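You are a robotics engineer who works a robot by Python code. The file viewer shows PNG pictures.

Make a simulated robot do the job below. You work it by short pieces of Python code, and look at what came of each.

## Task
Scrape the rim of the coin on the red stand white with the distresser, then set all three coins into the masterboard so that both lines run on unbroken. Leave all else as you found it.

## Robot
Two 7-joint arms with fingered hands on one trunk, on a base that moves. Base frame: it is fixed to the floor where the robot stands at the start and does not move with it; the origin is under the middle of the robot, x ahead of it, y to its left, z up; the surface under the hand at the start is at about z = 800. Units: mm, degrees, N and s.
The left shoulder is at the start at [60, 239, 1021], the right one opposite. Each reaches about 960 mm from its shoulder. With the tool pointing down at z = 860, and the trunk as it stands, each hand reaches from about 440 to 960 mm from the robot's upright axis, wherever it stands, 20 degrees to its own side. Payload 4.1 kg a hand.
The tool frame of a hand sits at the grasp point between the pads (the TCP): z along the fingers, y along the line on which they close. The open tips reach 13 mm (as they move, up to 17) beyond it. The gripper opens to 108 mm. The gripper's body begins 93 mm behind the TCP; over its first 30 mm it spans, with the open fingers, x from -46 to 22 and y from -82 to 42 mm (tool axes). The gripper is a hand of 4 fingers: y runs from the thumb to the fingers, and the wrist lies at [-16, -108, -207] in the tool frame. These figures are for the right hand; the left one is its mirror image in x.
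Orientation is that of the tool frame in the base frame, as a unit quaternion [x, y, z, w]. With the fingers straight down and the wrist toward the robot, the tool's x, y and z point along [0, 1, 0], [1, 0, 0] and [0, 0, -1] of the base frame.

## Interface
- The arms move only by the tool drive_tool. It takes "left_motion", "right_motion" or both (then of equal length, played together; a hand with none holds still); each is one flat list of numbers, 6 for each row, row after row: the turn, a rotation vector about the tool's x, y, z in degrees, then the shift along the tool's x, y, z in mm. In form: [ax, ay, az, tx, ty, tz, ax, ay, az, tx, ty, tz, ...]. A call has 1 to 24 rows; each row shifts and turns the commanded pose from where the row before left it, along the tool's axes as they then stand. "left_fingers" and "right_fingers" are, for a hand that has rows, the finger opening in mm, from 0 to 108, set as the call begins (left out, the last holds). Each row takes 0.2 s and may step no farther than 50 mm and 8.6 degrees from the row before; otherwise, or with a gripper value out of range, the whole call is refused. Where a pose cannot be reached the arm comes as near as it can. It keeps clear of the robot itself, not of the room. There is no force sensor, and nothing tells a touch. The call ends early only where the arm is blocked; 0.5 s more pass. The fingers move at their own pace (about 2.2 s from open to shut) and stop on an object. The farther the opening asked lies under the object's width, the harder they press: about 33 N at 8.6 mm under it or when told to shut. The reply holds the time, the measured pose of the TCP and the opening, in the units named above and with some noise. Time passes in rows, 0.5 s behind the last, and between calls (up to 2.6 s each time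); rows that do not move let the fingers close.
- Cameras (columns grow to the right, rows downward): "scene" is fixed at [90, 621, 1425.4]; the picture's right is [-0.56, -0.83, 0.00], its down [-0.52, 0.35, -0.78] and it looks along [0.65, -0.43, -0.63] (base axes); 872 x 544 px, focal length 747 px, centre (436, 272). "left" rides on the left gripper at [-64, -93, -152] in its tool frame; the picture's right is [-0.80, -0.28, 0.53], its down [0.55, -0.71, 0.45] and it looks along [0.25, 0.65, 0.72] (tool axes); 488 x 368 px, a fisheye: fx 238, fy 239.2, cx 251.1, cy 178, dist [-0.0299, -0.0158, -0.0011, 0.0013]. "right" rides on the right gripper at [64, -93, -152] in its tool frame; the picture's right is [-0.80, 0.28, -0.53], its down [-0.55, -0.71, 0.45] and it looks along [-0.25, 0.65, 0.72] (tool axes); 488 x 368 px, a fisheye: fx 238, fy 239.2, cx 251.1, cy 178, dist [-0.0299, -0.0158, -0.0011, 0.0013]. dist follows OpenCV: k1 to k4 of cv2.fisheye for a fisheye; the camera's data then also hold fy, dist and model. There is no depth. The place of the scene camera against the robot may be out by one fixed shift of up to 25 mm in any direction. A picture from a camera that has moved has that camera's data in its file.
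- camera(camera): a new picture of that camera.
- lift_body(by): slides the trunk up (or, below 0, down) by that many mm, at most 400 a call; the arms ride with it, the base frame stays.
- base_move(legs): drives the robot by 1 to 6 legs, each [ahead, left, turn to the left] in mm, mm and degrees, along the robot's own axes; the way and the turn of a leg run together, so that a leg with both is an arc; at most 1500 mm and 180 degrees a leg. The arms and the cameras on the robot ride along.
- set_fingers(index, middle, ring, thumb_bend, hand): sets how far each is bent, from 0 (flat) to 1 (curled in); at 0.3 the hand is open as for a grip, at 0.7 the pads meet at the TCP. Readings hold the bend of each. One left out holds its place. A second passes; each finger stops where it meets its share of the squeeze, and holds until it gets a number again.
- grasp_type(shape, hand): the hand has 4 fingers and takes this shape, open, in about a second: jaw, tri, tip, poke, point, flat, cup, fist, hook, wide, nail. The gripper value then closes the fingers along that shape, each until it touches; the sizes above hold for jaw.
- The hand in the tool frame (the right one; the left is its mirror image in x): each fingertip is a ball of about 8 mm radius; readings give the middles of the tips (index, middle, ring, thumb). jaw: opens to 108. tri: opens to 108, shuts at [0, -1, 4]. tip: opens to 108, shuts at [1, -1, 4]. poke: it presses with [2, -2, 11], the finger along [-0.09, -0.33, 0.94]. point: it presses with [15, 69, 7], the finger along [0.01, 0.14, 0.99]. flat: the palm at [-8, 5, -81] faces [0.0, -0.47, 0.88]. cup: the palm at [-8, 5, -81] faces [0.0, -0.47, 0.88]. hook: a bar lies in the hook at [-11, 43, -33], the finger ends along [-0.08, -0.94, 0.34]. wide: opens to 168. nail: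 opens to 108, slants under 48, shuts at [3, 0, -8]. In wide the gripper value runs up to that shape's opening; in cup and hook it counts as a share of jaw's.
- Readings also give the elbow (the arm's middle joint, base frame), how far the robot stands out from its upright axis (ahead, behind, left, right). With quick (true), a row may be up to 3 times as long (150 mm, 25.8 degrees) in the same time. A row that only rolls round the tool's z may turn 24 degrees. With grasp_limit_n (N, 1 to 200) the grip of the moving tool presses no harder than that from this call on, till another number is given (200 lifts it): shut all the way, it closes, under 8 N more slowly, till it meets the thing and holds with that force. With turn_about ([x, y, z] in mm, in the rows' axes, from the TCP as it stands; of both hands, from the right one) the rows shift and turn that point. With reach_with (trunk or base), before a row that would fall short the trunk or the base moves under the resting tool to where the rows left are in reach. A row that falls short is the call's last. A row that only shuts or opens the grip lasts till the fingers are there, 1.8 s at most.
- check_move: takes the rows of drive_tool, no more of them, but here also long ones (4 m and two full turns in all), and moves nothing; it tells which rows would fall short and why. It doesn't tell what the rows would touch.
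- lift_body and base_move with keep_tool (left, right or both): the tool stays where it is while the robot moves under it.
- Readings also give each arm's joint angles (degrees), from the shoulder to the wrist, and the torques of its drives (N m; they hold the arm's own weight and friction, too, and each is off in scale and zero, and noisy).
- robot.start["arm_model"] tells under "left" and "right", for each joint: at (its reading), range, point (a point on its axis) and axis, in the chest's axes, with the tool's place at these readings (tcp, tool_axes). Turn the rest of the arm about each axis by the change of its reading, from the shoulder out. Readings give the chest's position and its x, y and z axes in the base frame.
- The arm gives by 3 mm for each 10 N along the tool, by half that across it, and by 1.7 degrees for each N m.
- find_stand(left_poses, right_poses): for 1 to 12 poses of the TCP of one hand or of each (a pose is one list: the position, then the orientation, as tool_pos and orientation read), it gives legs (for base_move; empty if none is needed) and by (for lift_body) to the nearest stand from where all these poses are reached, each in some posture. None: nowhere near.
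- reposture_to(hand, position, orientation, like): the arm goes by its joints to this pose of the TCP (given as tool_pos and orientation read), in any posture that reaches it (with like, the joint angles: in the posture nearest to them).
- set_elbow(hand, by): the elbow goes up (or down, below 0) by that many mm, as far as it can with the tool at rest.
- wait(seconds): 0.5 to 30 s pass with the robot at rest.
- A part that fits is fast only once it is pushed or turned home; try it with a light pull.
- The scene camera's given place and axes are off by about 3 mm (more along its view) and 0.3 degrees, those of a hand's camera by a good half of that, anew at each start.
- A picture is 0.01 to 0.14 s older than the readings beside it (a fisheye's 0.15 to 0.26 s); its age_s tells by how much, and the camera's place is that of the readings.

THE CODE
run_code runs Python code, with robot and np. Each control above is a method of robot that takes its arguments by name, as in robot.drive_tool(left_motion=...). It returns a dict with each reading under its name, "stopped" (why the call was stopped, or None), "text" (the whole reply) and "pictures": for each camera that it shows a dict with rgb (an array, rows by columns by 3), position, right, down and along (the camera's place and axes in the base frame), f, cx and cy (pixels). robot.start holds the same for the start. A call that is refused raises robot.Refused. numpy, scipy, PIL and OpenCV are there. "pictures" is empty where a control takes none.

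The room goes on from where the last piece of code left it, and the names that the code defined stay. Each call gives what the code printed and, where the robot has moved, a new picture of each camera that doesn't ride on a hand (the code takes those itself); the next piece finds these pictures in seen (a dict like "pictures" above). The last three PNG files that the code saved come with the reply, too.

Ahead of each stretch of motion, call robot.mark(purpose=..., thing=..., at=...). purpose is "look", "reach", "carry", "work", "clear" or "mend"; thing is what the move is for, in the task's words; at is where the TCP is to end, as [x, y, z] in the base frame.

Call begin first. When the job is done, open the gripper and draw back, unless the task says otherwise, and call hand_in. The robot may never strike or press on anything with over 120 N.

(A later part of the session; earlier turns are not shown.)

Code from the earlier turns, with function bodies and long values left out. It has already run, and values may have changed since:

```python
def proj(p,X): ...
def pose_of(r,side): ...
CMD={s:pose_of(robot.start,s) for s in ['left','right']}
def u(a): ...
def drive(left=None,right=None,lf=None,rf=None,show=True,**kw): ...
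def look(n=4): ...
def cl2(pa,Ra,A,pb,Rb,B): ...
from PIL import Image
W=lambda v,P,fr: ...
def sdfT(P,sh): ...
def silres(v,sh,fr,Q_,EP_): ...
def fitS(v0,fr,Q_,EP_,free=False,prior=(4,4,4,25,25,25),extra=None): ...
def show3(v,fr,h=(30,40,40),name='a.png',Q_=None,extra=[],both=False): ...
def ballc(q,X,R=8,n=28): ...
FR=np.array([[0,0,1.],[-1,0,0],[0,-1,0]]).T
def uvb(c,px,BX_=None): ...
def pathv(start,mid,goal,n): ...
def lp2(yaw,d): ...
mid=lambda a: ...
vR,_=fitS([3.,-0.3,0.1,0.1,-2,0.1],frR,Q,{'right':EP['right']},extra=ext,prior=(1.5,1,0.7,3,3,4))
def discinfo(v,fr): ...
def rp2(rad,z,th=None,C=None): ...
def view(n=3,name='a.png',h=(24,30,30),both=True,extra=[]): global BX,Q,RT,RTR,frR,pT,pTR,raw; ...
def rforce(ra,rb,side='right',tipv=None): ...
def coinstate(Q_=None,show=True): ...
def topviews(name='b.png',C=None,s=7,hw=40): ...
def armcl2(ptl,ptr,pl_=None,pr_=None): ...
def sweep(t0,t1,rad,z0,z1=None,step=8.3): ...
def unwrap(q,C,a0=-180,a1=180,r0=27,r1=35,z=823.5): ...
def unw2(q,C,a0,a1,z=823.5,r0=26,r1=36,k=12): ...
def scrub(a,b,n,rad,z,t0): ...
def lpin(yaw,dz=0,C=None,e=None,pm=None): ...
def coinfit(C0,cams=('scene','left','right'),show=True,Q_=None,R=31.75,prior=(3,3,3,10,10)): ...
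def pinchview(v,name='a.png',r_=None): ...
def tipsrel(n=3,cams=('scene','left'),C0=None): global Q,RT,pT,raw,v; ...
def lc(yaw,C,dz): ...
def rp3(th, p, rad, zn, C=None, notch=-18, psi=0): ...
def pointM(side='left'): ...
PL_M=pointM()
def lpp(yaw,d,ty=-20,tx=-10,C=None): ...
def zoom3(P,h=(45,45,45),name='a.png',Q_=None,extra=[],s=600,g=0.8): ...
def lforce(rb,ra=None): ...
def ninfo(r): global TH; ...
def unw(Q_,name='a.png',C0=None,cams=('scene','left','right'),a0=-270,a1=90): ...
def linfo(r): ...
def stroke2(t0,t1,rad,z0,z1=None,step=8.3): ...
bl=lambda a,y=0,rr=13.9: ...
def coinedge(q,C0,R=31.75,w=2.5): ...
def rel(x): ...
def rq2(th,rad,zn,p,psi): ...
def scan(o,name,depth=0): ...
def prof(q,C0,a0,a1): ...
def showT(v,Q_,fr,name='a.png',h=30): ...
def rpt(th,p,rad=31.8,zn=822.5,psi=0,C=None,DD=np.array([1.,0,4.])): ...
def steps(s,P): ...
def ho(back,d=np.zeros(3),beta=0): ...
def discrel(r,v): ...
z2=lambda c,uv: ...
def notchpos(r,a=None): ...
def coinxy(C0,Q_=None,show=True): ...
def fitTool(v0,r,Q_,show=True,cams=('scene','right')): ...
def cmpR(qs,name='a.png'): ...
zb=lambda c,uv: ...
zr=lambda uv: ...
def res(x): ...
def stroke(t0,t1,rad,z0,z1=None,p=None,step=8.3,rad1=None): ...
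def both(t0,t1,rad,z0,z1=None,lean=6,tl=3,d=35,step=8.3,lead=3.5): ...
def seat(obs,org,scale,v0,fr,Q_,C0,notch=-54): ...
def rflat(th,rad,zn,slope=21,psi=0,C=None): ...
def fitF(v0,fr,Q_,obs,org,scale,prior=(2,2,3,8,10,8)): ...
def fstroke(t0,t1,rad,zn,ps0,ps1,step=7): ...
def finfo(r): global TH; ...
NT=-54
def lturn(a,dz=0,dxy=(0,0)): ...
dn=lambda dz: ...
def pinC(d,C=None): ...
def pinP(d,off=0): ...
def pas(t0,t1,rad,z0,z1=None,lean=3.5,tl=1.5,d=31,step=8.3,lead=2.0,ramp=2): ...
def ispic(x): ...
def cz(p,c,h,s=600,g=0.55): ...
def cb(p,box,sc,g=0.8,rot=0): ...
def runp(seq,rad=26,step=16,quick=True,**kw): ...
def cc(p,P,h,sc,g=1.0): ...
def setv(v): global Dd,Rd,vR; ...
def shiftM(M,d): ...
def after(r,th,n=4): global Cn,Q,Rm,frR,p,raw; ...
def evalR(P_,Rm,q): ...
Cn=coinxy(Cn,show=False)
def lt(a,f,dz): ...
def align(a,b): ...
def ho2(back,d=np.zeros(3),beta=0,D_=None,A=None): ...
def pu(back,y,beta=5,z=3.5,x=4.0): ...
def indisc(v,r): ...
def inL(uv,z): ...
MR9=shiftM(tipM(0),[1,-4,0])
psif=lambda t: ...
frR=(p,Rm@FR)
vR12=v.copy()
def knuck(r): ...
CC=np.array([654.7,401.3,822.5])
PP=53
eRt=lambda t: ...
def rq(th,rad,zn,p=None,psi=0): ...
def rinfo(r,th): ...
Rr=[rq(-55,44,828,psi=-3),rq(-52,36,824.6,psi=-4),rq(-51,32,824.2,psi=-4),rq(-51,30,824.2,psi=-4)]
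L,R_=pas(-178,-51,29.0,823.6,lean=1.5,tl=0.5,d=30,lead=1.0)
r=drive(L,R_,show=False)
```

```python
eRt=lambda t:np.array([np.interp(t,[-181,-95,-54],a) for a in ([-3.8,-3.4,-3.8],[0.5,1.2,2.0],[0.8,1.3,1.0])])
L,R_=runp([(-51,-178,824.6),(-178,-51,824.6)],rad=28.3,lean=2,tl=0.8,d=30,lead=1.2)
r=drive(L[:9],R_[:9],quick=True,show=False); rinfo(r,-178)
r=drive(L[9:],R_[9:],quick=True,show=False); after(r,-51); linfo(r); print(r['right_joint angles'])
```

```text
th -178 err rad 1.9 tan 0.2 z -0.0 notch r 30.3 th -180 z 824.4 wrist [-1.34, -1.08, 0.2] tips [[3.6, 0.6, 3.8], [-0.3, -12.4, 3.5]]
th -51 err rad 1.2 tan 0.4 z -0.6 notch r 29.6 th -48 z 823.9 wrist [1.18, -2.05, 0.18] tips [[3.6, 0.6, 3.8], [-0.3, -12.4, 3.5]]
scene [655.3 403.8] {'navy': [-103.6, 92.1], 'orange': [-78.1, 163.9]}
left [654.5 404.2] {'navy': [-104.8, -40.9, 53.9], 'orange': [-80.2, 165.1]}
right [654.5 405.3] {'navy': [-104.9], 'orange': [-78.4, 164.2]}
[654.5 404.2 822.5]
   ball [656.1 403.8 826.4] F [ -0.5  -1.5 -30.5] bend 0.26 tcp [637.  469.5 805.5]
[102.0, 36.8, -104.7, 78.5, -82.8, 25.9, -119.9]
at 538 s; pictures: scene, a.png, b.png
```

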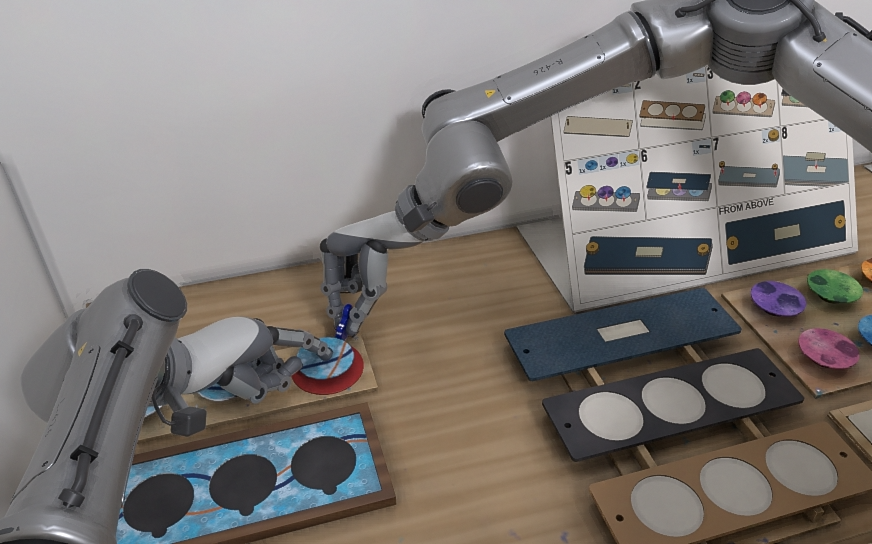

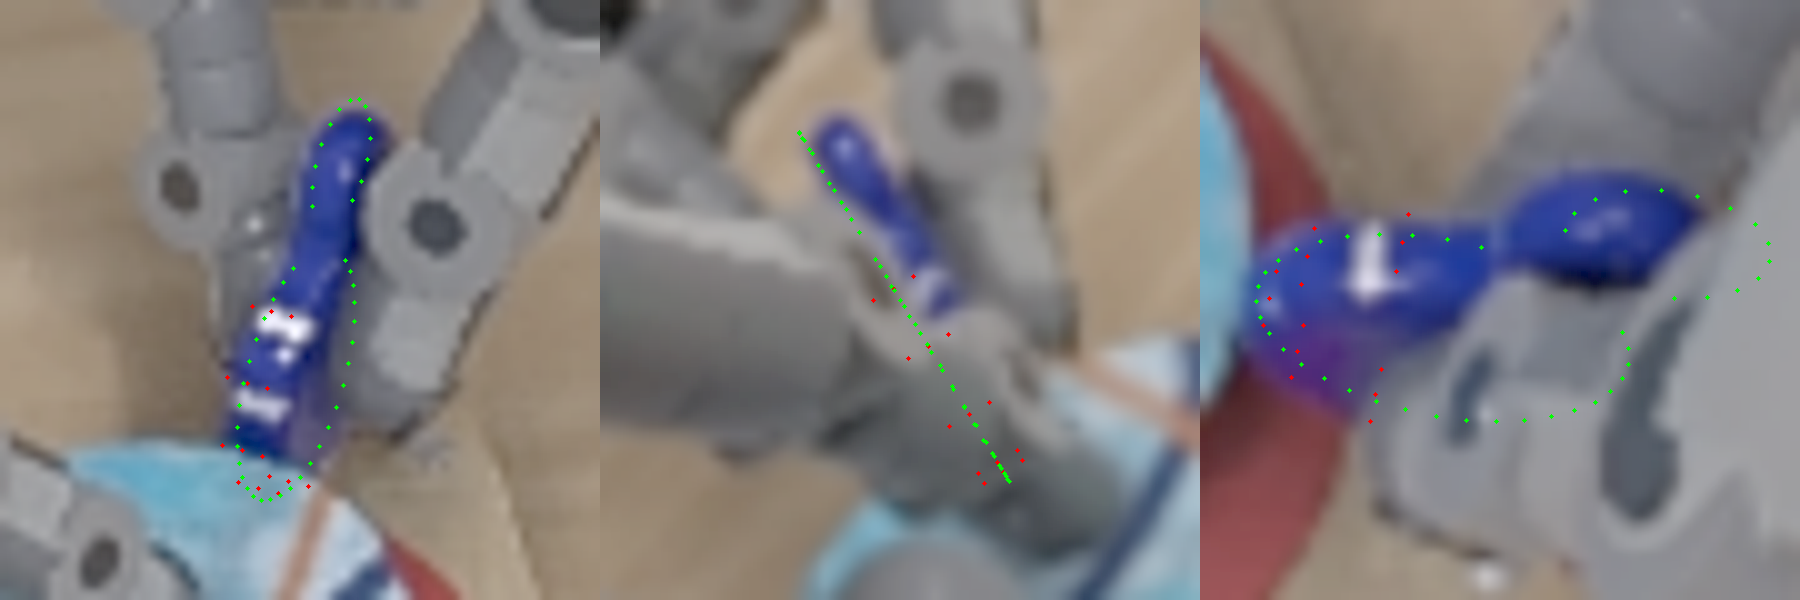

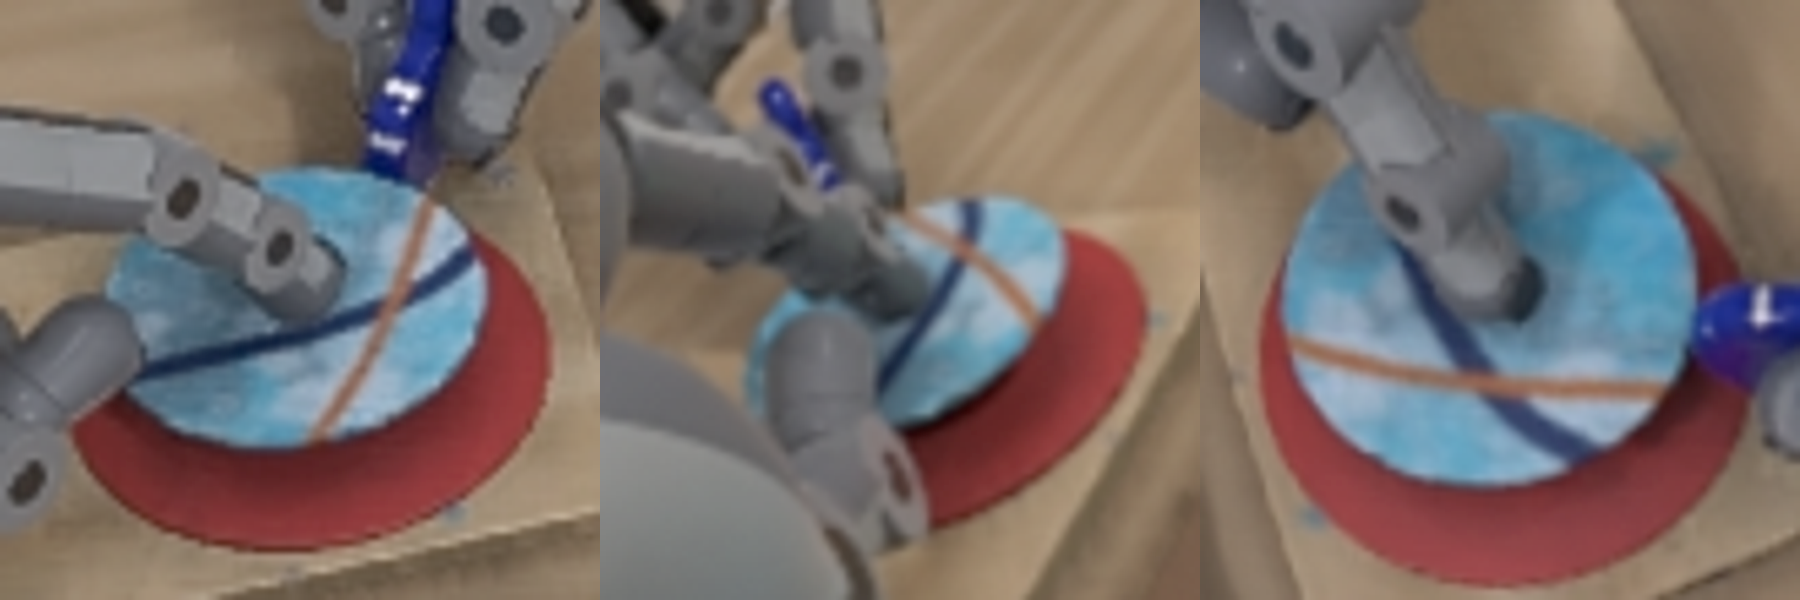

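```python
CC=np.array([654.8,403.6,822.5])
L,R_=runp([(-51,-178,825.6),(-178,-51,825.6)],rad=28.6,lean=3,tl=0.8,d=30,lead=1.2)
r=drive(L[:9],R_[:9],quick=True,show=False); rinfo(r,-178)
r=drive(L[9:],R_[9:],quick=True,show=False); after(r,-51); linfo(r); print(r['right_joint angles'])
```

```text
th -178 err rad 1.9 tan -1.4 z -1.3 notch r 30.7 th 177 z 824.2 wrist [-1.46, -0.81, 0.23] tips [[1.9, 2.1, 2.2], [-0.3, -12.4, 3.5]]
th -51 err rad 1.9 tan 0.1 z -1.2 notch r 30.5 th -49 z 824.5 wrist [0.71, -1.4, 0.1] tips [[1.9, 2.1, 2.2], [-0.3, -12.4, 3.5]]
scene [655.5 404. ] {'navy': [-103.8, 55.5, 91.8], 'orange': [-78.3, 164.1]}
left [655.3 405.3] {'navy': [-104.9, -39.4], 'orange': [-80.1, 165.2]}
right [655.1 404.3] {'navy': [-104.9], 'orange': [-78.5, 164.5]}
[655.3 404.3 822.5]
   ball [655.6 404.  828.1] F [ -0.6  -0.8 -31.4] bend 0.27 tcp [637.1 468.  807.5]
[100.9, 37.0, -102.7, 78.1, -83.8, 27.1, -120.0]
at 543 s; pictures: scene, a.png, b.png
```

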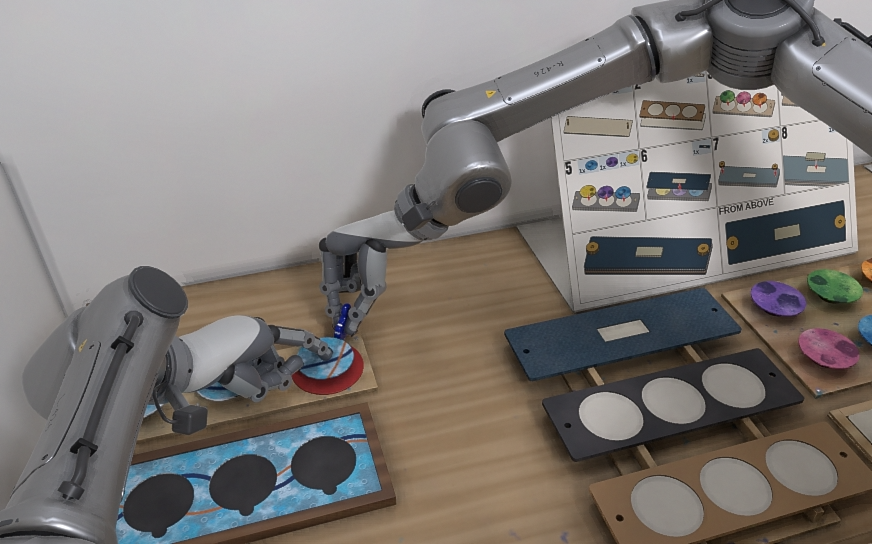

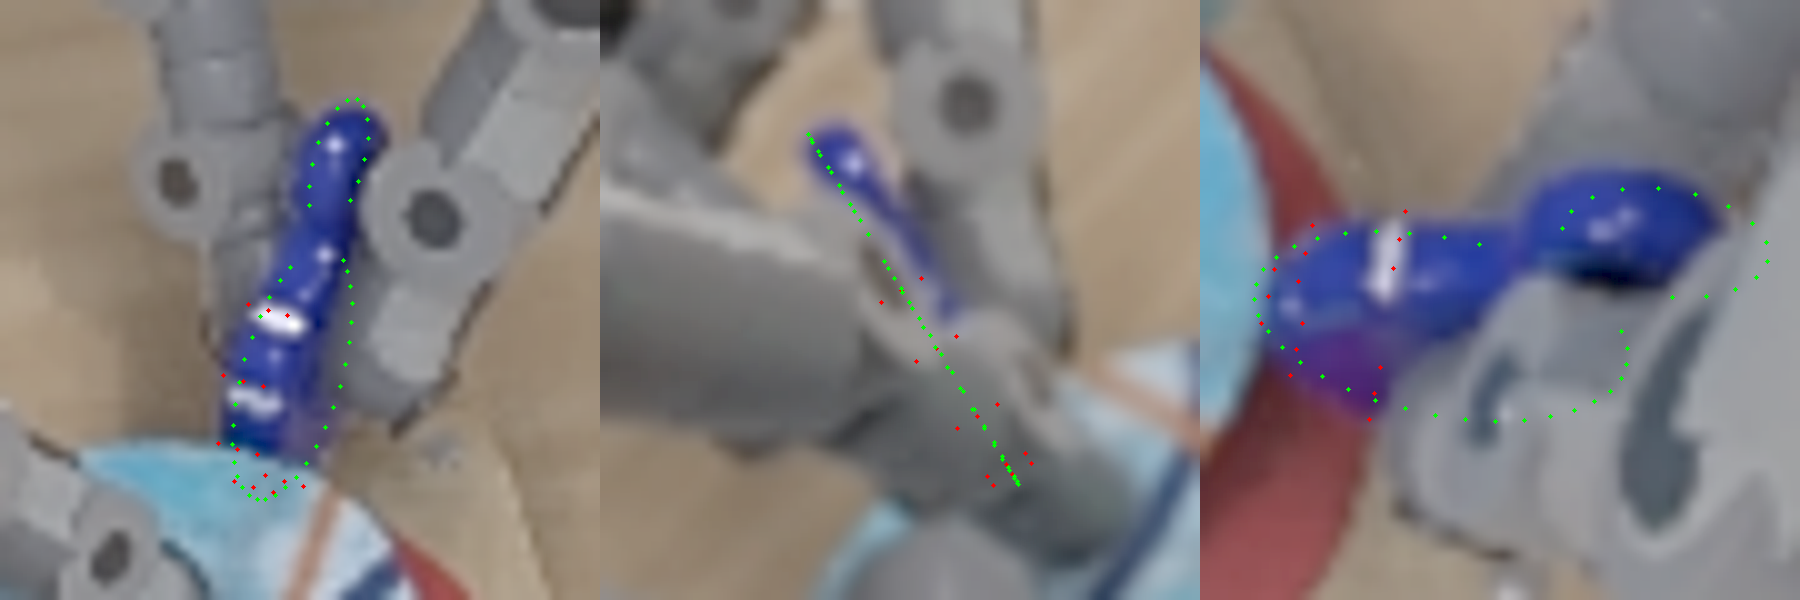

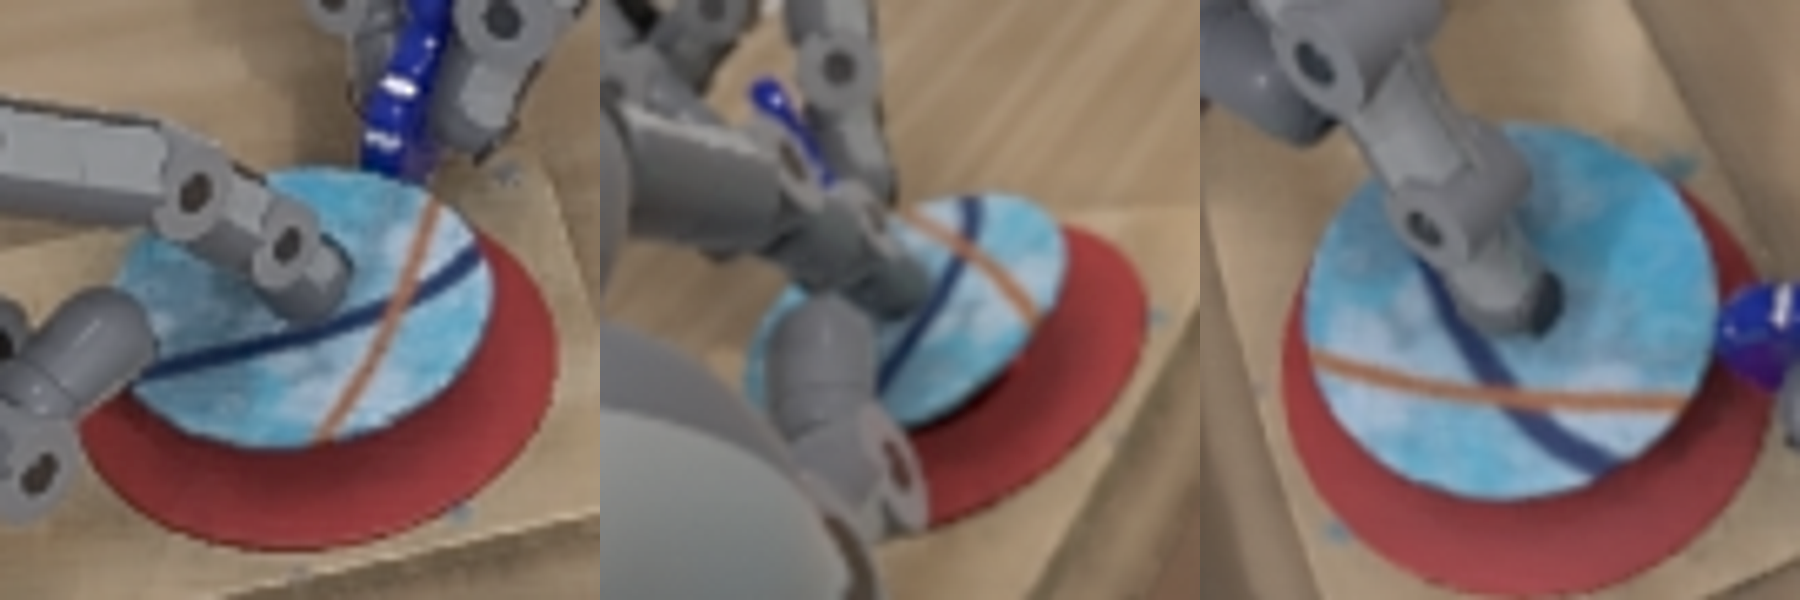

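```python
raw,Q=look(8); 
Pc=W(vR,np.array([[-8,0,0.]]),frR)[0]
org={c:proj(Q[c],Pc)[0].astype(int)-30 for c in Q}
showT(vR,Q,frR,'a.png')
o_=org['scene']; im=Image.fromarray(Q['scene']['rgb']).crop((o_[0]+15,o_[1]+25,o_[0]+42,o_[1]+52)).resize((900,900),Image.NEAREST)
im2=Image.fromarray(Q['scene']['rgb']).crop((o_[0]+15,o_[1]+25,o_[0]+42,o_[1]+52)).resize((900,900),Image.LANCZOS)
Image.fromarray((255*(np.hstack([np.array(im),np.array(im2)])/255.)**0.6).astype(np.uint8)).save('b.png')
```

```text
at 543 s; pictures: a.png, b.png
```

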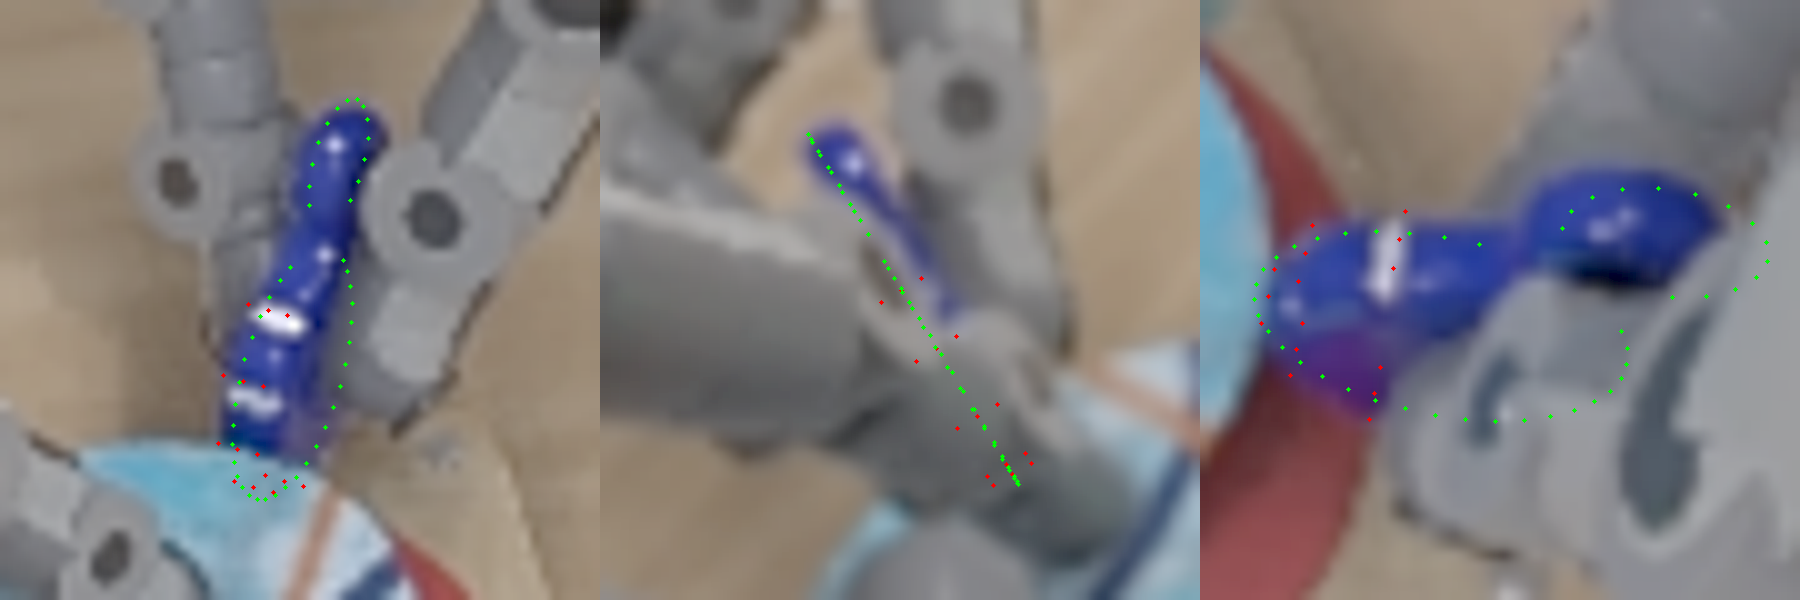

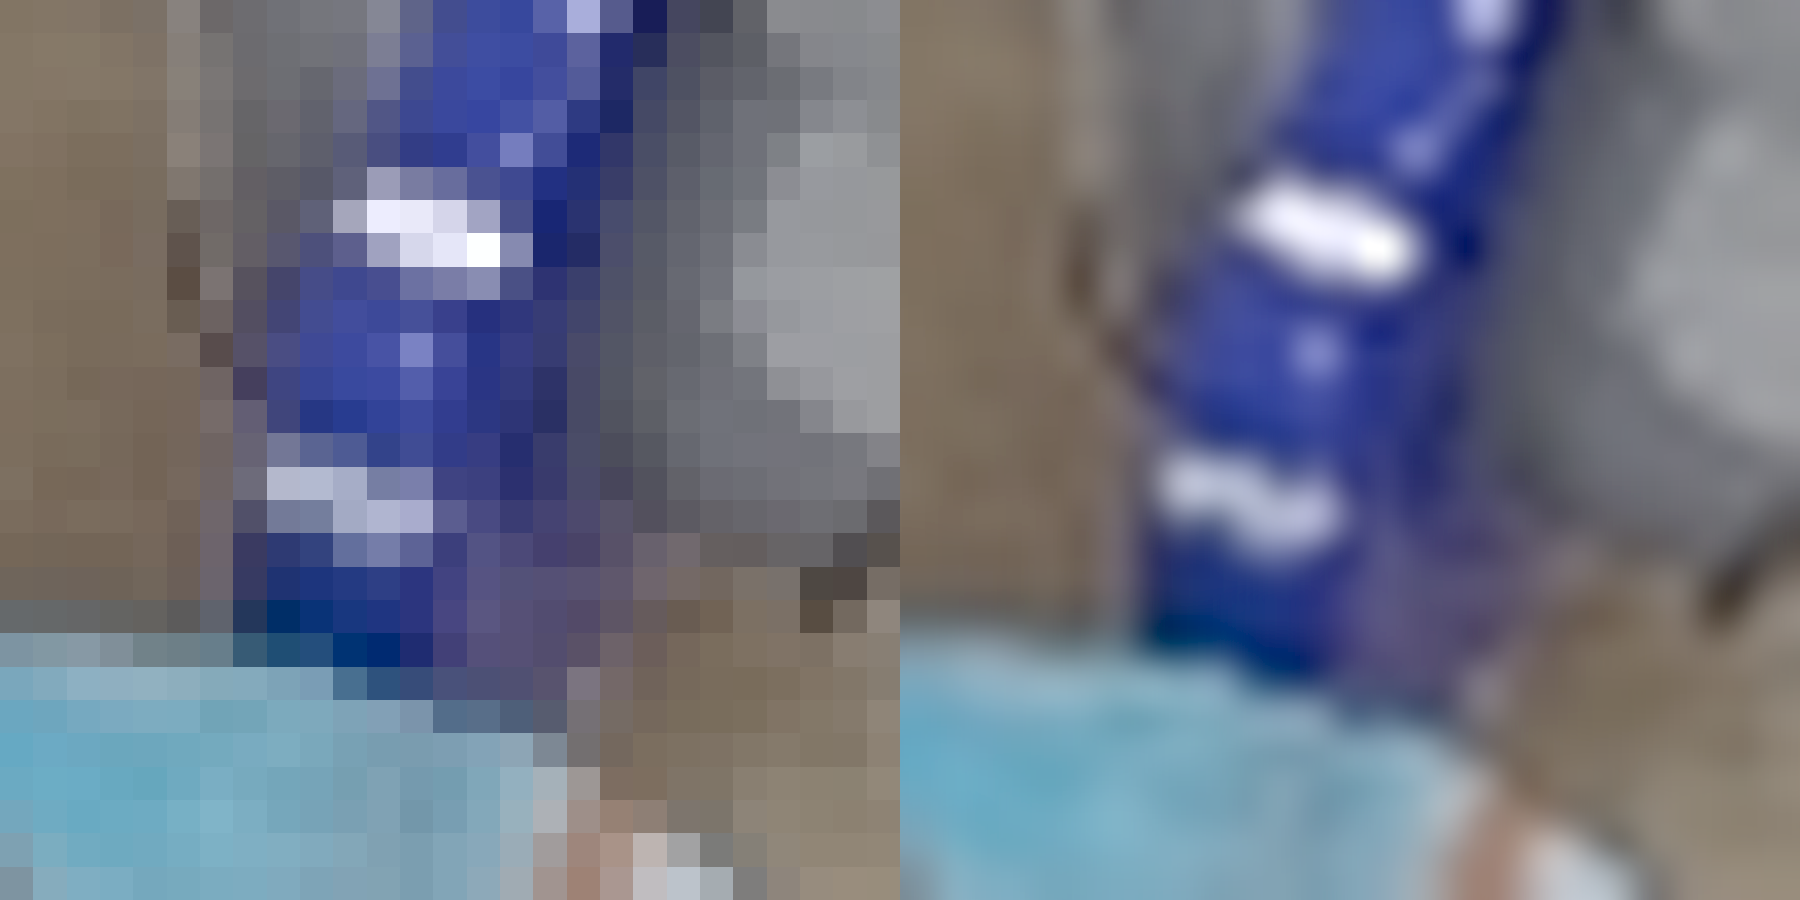

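```python
def zs(name='b.png',th=-50):
    o_=proj(Q['scene'],Cn+[0,0,1]+31.8*u(th))[0].astype(int)-[10,19]
    im=Image.fromarray(Q['scene']['rgb']).crop((o_[0],o_[1],o_[0]+27,o_[1]+27))
    Image.fromarray((255*(np.hstack([np.array(im.resize((900,900),k)) for k in (Image.NEAREST,Image.LANCZOS)])/255.)**0.6).astype(np.uint8)).save(name)
L1,R1=pas(-51,-84,28.8,825.6,828.3,lean=3,tl=0.8,d=30,lead=1.2); L2,R2=pas(-84,-51,28.8,828.3,lean=3,tl=0.8,d=30,lead=1.2)
r=drive(L1+L2,R1+R2,show=False); after(r,-51,6); zs('c.png')
```

```text
th -51 err rad 1.0 tan 0.5 z -0.0 notch r 29.8 th -48 z 828.3 wrist [0.9, -1.66, 0.04] tips [[1.9, 2.1, 2.2], [-0.3, -12.4, 3.5]]
scene [655.5 404. ] {'navy': [-103.7, 56.8, 93.7], 'orange': [-78.3, 164.1]}
left [656.6 405.3] {'navy': [-105.1, -39.6, 68.2], 'orange': [-79.6, 165.1]}
right [656.6 404.9] {'navy': [-103.6], 'orange': [-77.2, 165.1]}
[656.6 404.9 822.5]
at 545 s; pictures: scene, a.png, b.png, c.png
```

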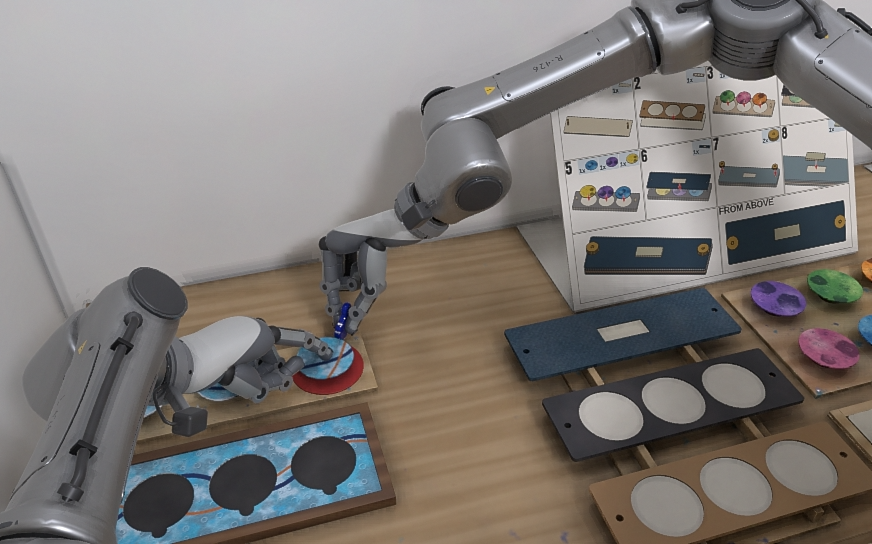

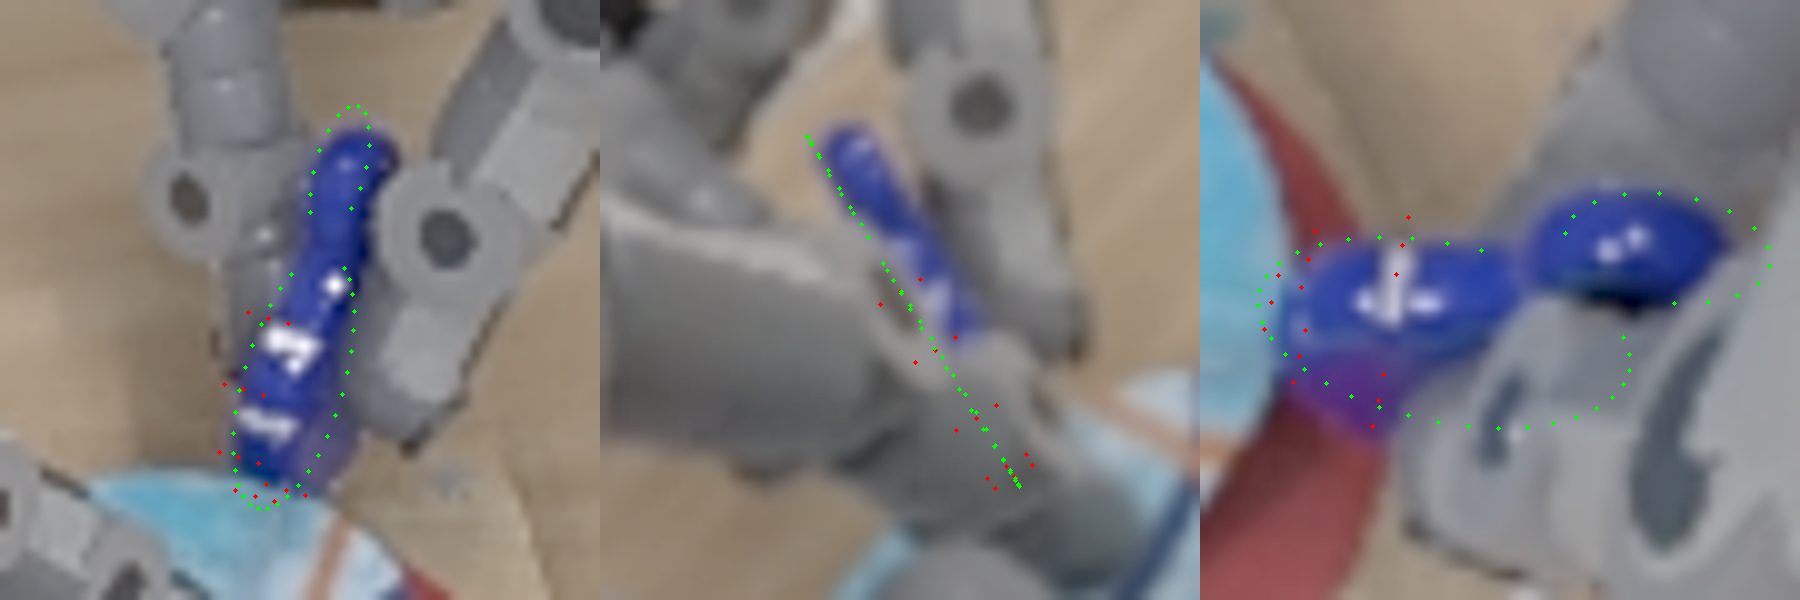

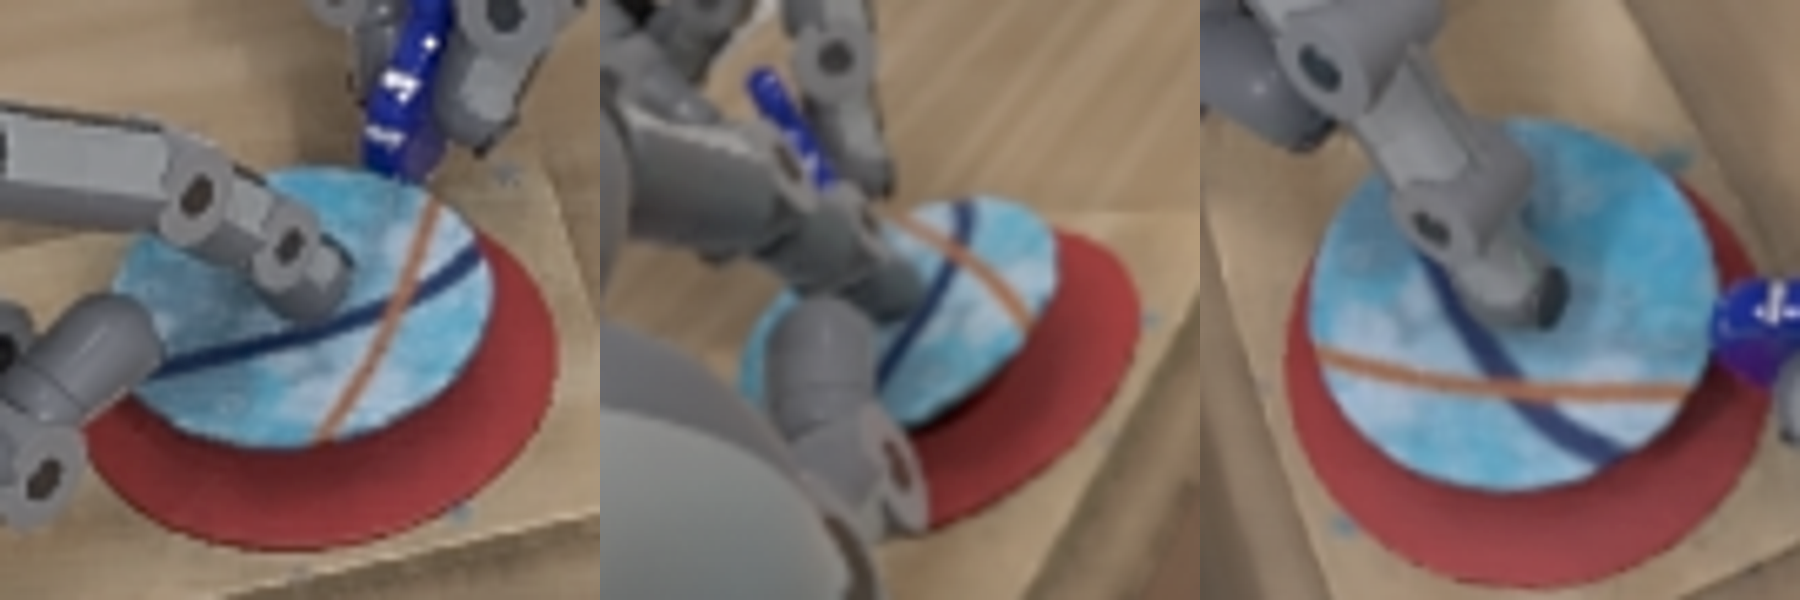

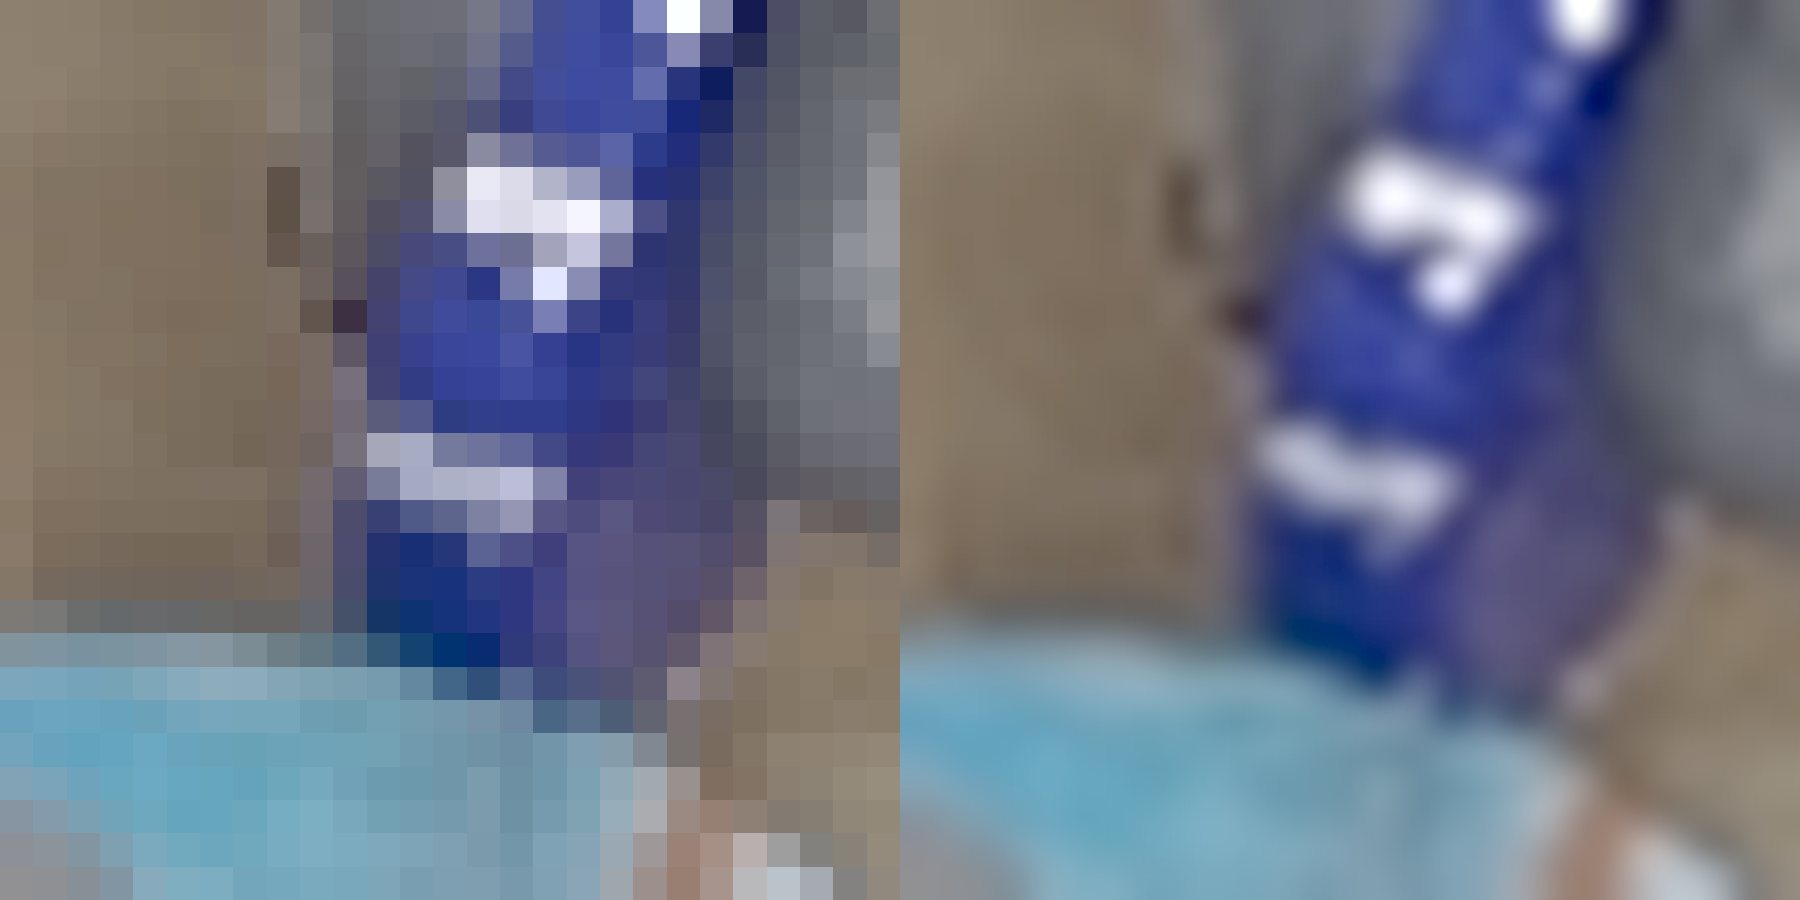

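```python
Pc=W(vR,np.array([[-8,0,0.]]),frR)[0]
org={c:proj(Q[c],Pc)[0].astype(int)-30 for c in Q}
obs={'scene':[(bl(-126),(293,342)),(bl(-90),(266,423)),(np.array([-31,-2,0.]),(362,143))],
     'left':[(bl(-126),(335,297)),(np.array([-31,-2,0.]),(248,138))],
     'right':[(bl(-126,-2.6),(202,252)),(bl(-126,2.6),(192,318)),(bl(-90,1.0),(98,325))]}
x=seat(obs,org,10,vR,frR,Q,Cn)
```

```text
[  9.   -4.6   6.3 -11.7   0.   -6.7 656.  405.3 822.5   1.   -0.8  -0.8  -0.6   0.7  -1.   32.   32.   32.1]
mouth r,z(top); disc r,z; roll,yaw [30.9  1.1 45.8  2.3 -5.1  0.8] [0.7 0.9 0.7 0.5 5.7 4.1]
at 545 s; pictures: none, as the robot has not moved
```

```python
CC=np.array([655.4,404.3,822.5])
L,R_=runp([(-51,-92,828.3),(-92,-51,828.3),(-51,-92,829.4),(-92,-51,829.4)],rad=28.8,step=8.3,quick=False,lean=3,tl=0.8,d=30,lead=1.2)
r=drive(L,R_,show=False); after(r,-51,6); zs('c.png')
```

```text
th -51 err rad 1.9 tan 0.6 z 0.3 notch r 30.7 th -48 z 829.9 wrist [1.13, -1.81, 0.05] tips [[1.9, 2.1, 2.2], [-0.3, -12.4, 3.5]]
scene [655.5 404.1] {'navy': [-103.7, 57.6, 93.2], 'orange': [-78.3, 164.2]}
left [656.2 405.9] {'navy': [-39.9], 'orange': [-80.0, 165.1]}
right [655.  405.4] {'navy': [-104.2], 'orange': [-77.9, 164.4]}
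[655.5 405.4 822.5]
at 549 s; pictures: scene, a.png, b.png, c.png
```

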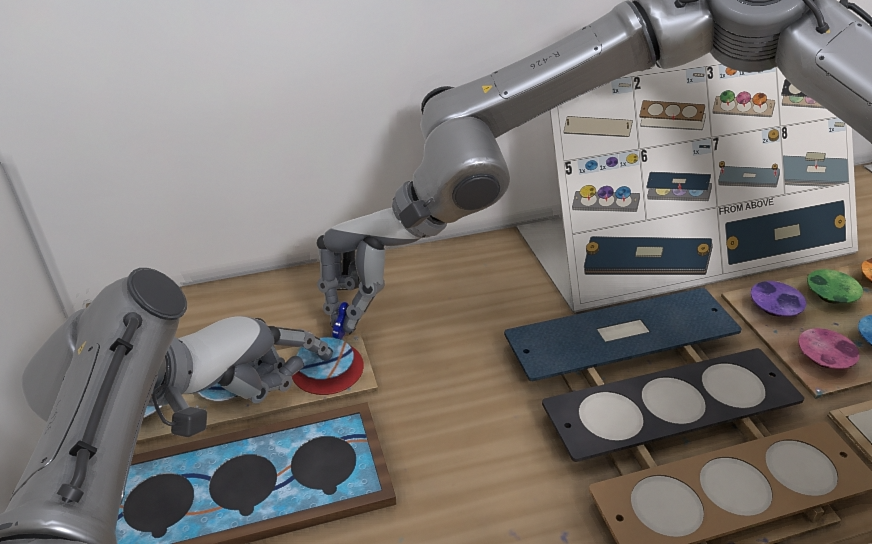

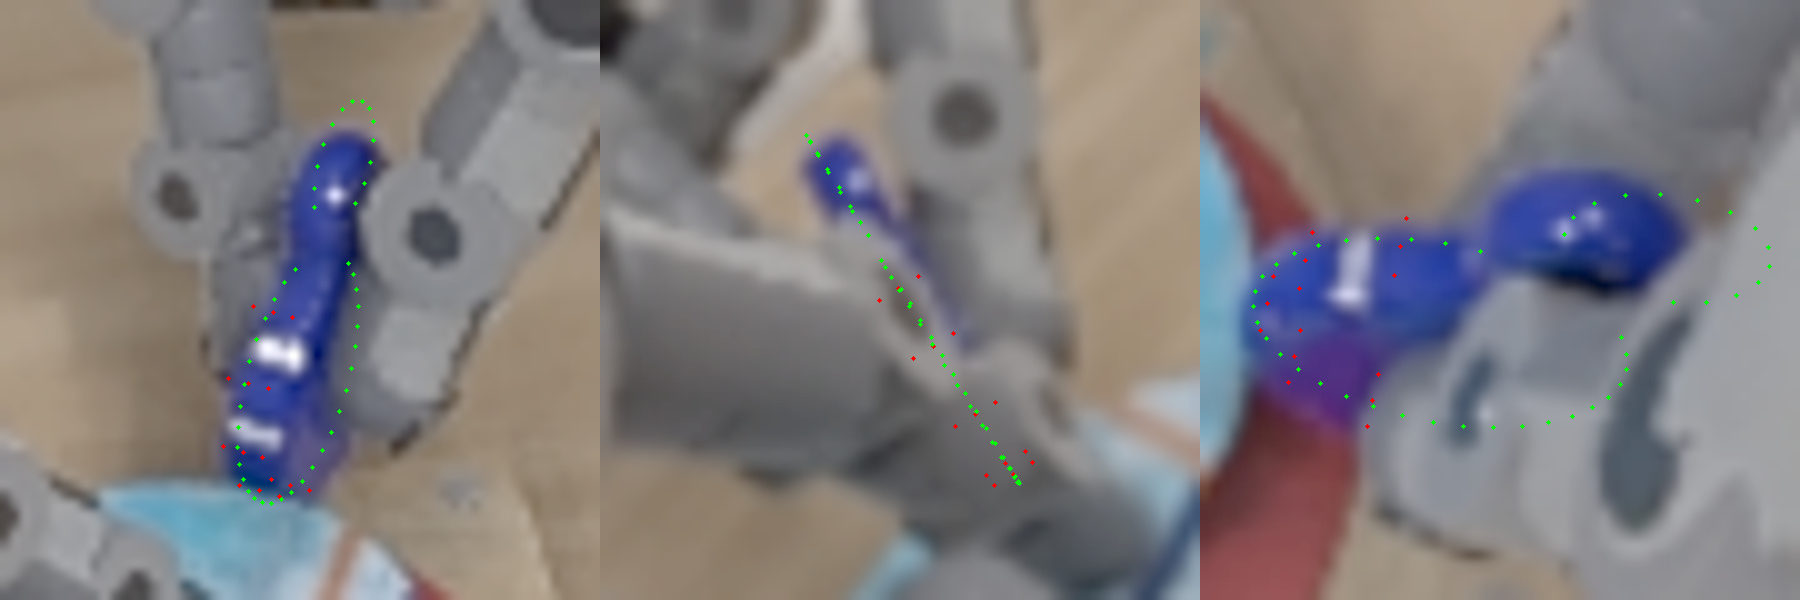

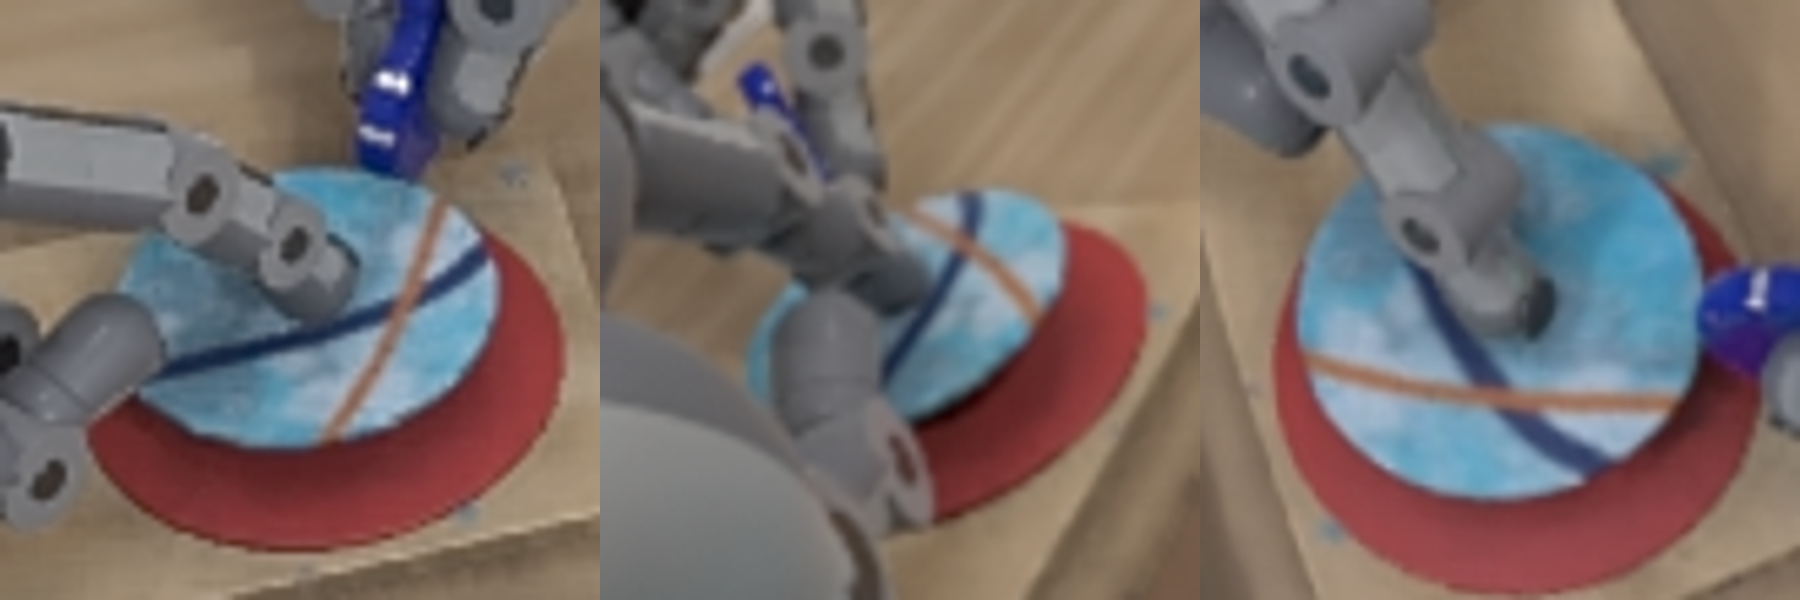

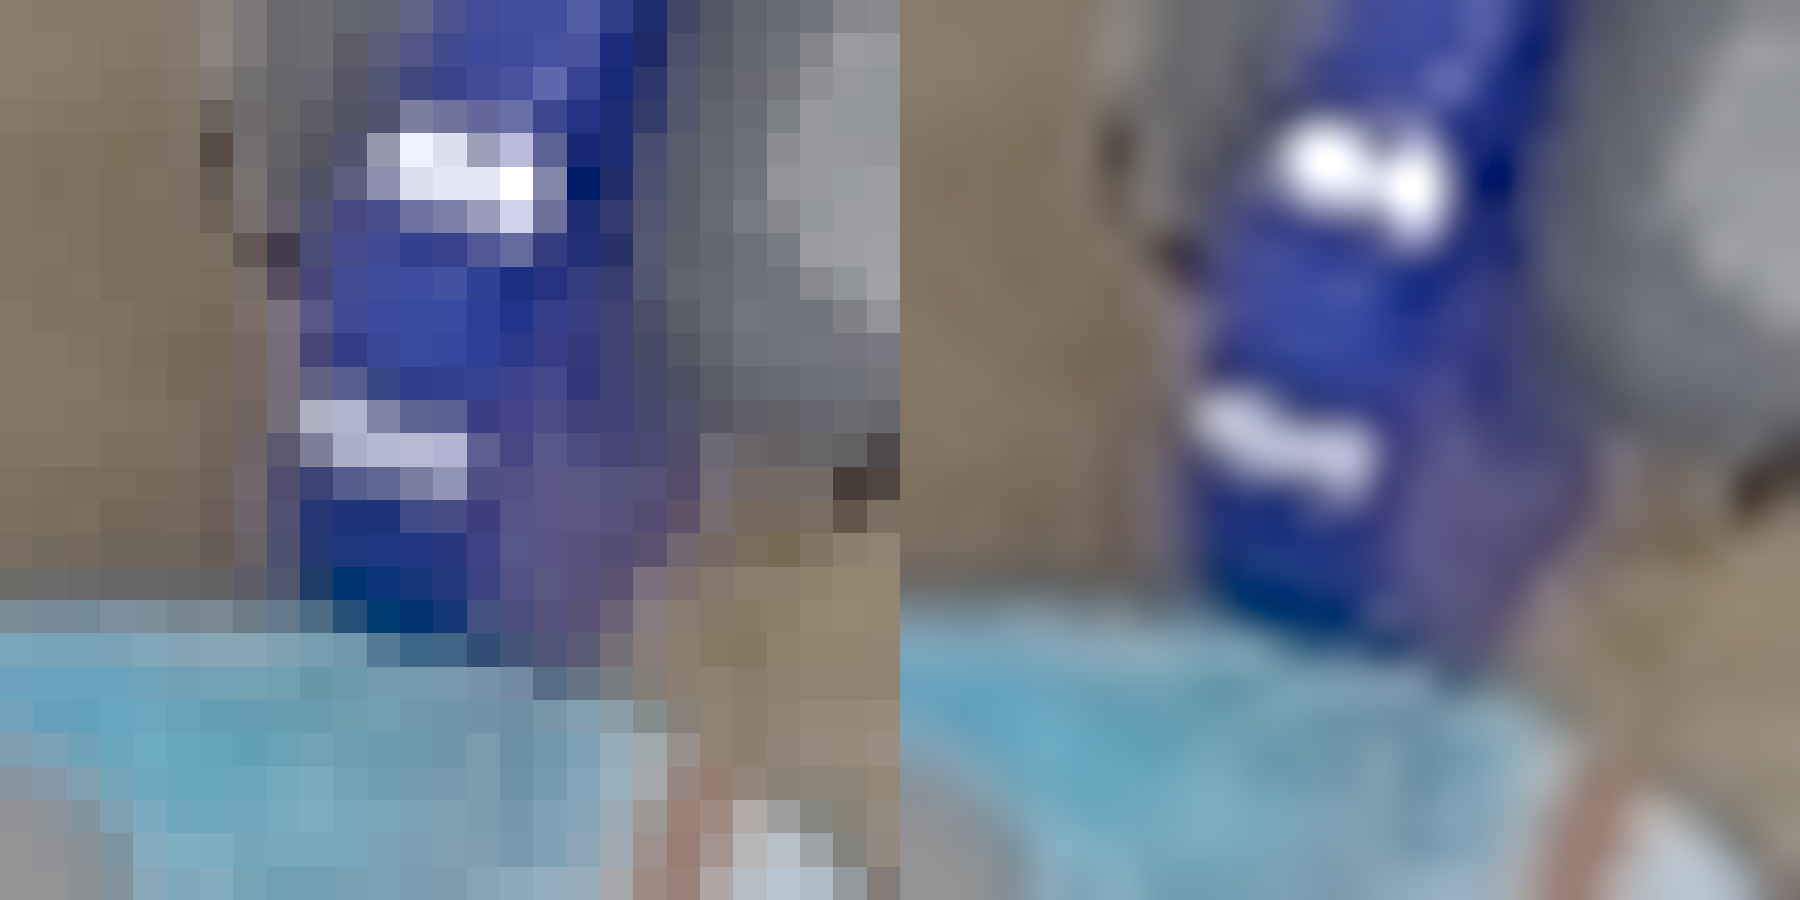

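```python
L,R_=runp([(-51,-178,828.0),(-178,-51,828.0)],rad=28.8,lean=3,tl=0.8,d=30,lead=1.2)
print(cl2(*pinP(11,3*u(-178)),PL_M,*R_[8],MR9))
r=drive(L[:9],R_[:9],quick=True,show=False); rinfo(r,-178)
raw,Q=look(3); p,Rm=pose_of(r,'right'); frR=(p,Rm@FR); showT(vR,Q,frR,'c.png',h=24)
r=drive(L[9:],R_[9:],quick=True,show=False); rinfo(r,-51)
raw,Q=look(6); Cn=coinxy(CC); zs('a.png'); zoom3(CC,(45,55,55),'b.png')
```

```text
(np.float64(11.3), 'cam', 'wrist')
th -178 err rad 0.3 tan -1.3 z -0.0 notch r 29.2 th 177 z 827.9 wrist [-0.66, -0.3, 0.12] tips [[1.9, 2.1, 2.2], [-0.3, -12.4, 3.5]]
th -51 err rad 2.1 tan 1.2 z -0.2 notch r 30.9 th -47 z 827.9 wrist [0.77, -1.5, 0.03] tips [[1.9, 2.1, 2.2], [-0.7, -13.8, 3.2]]
scene [655.8 404.4] {'navy': [-101.9, 92.9], 'orange': [-76.4, 165.4]}
left [655.9 404.2] {'navy': [-102.9, -40.4, 50.3], 'orange': [-78.3, 166.8]}
right [654.2 404.6] {'navy': [-103.1], 'orange': [-76.8, 165.8]}
at 554 s; pictures: scene, c.png, a.png, b.png
```

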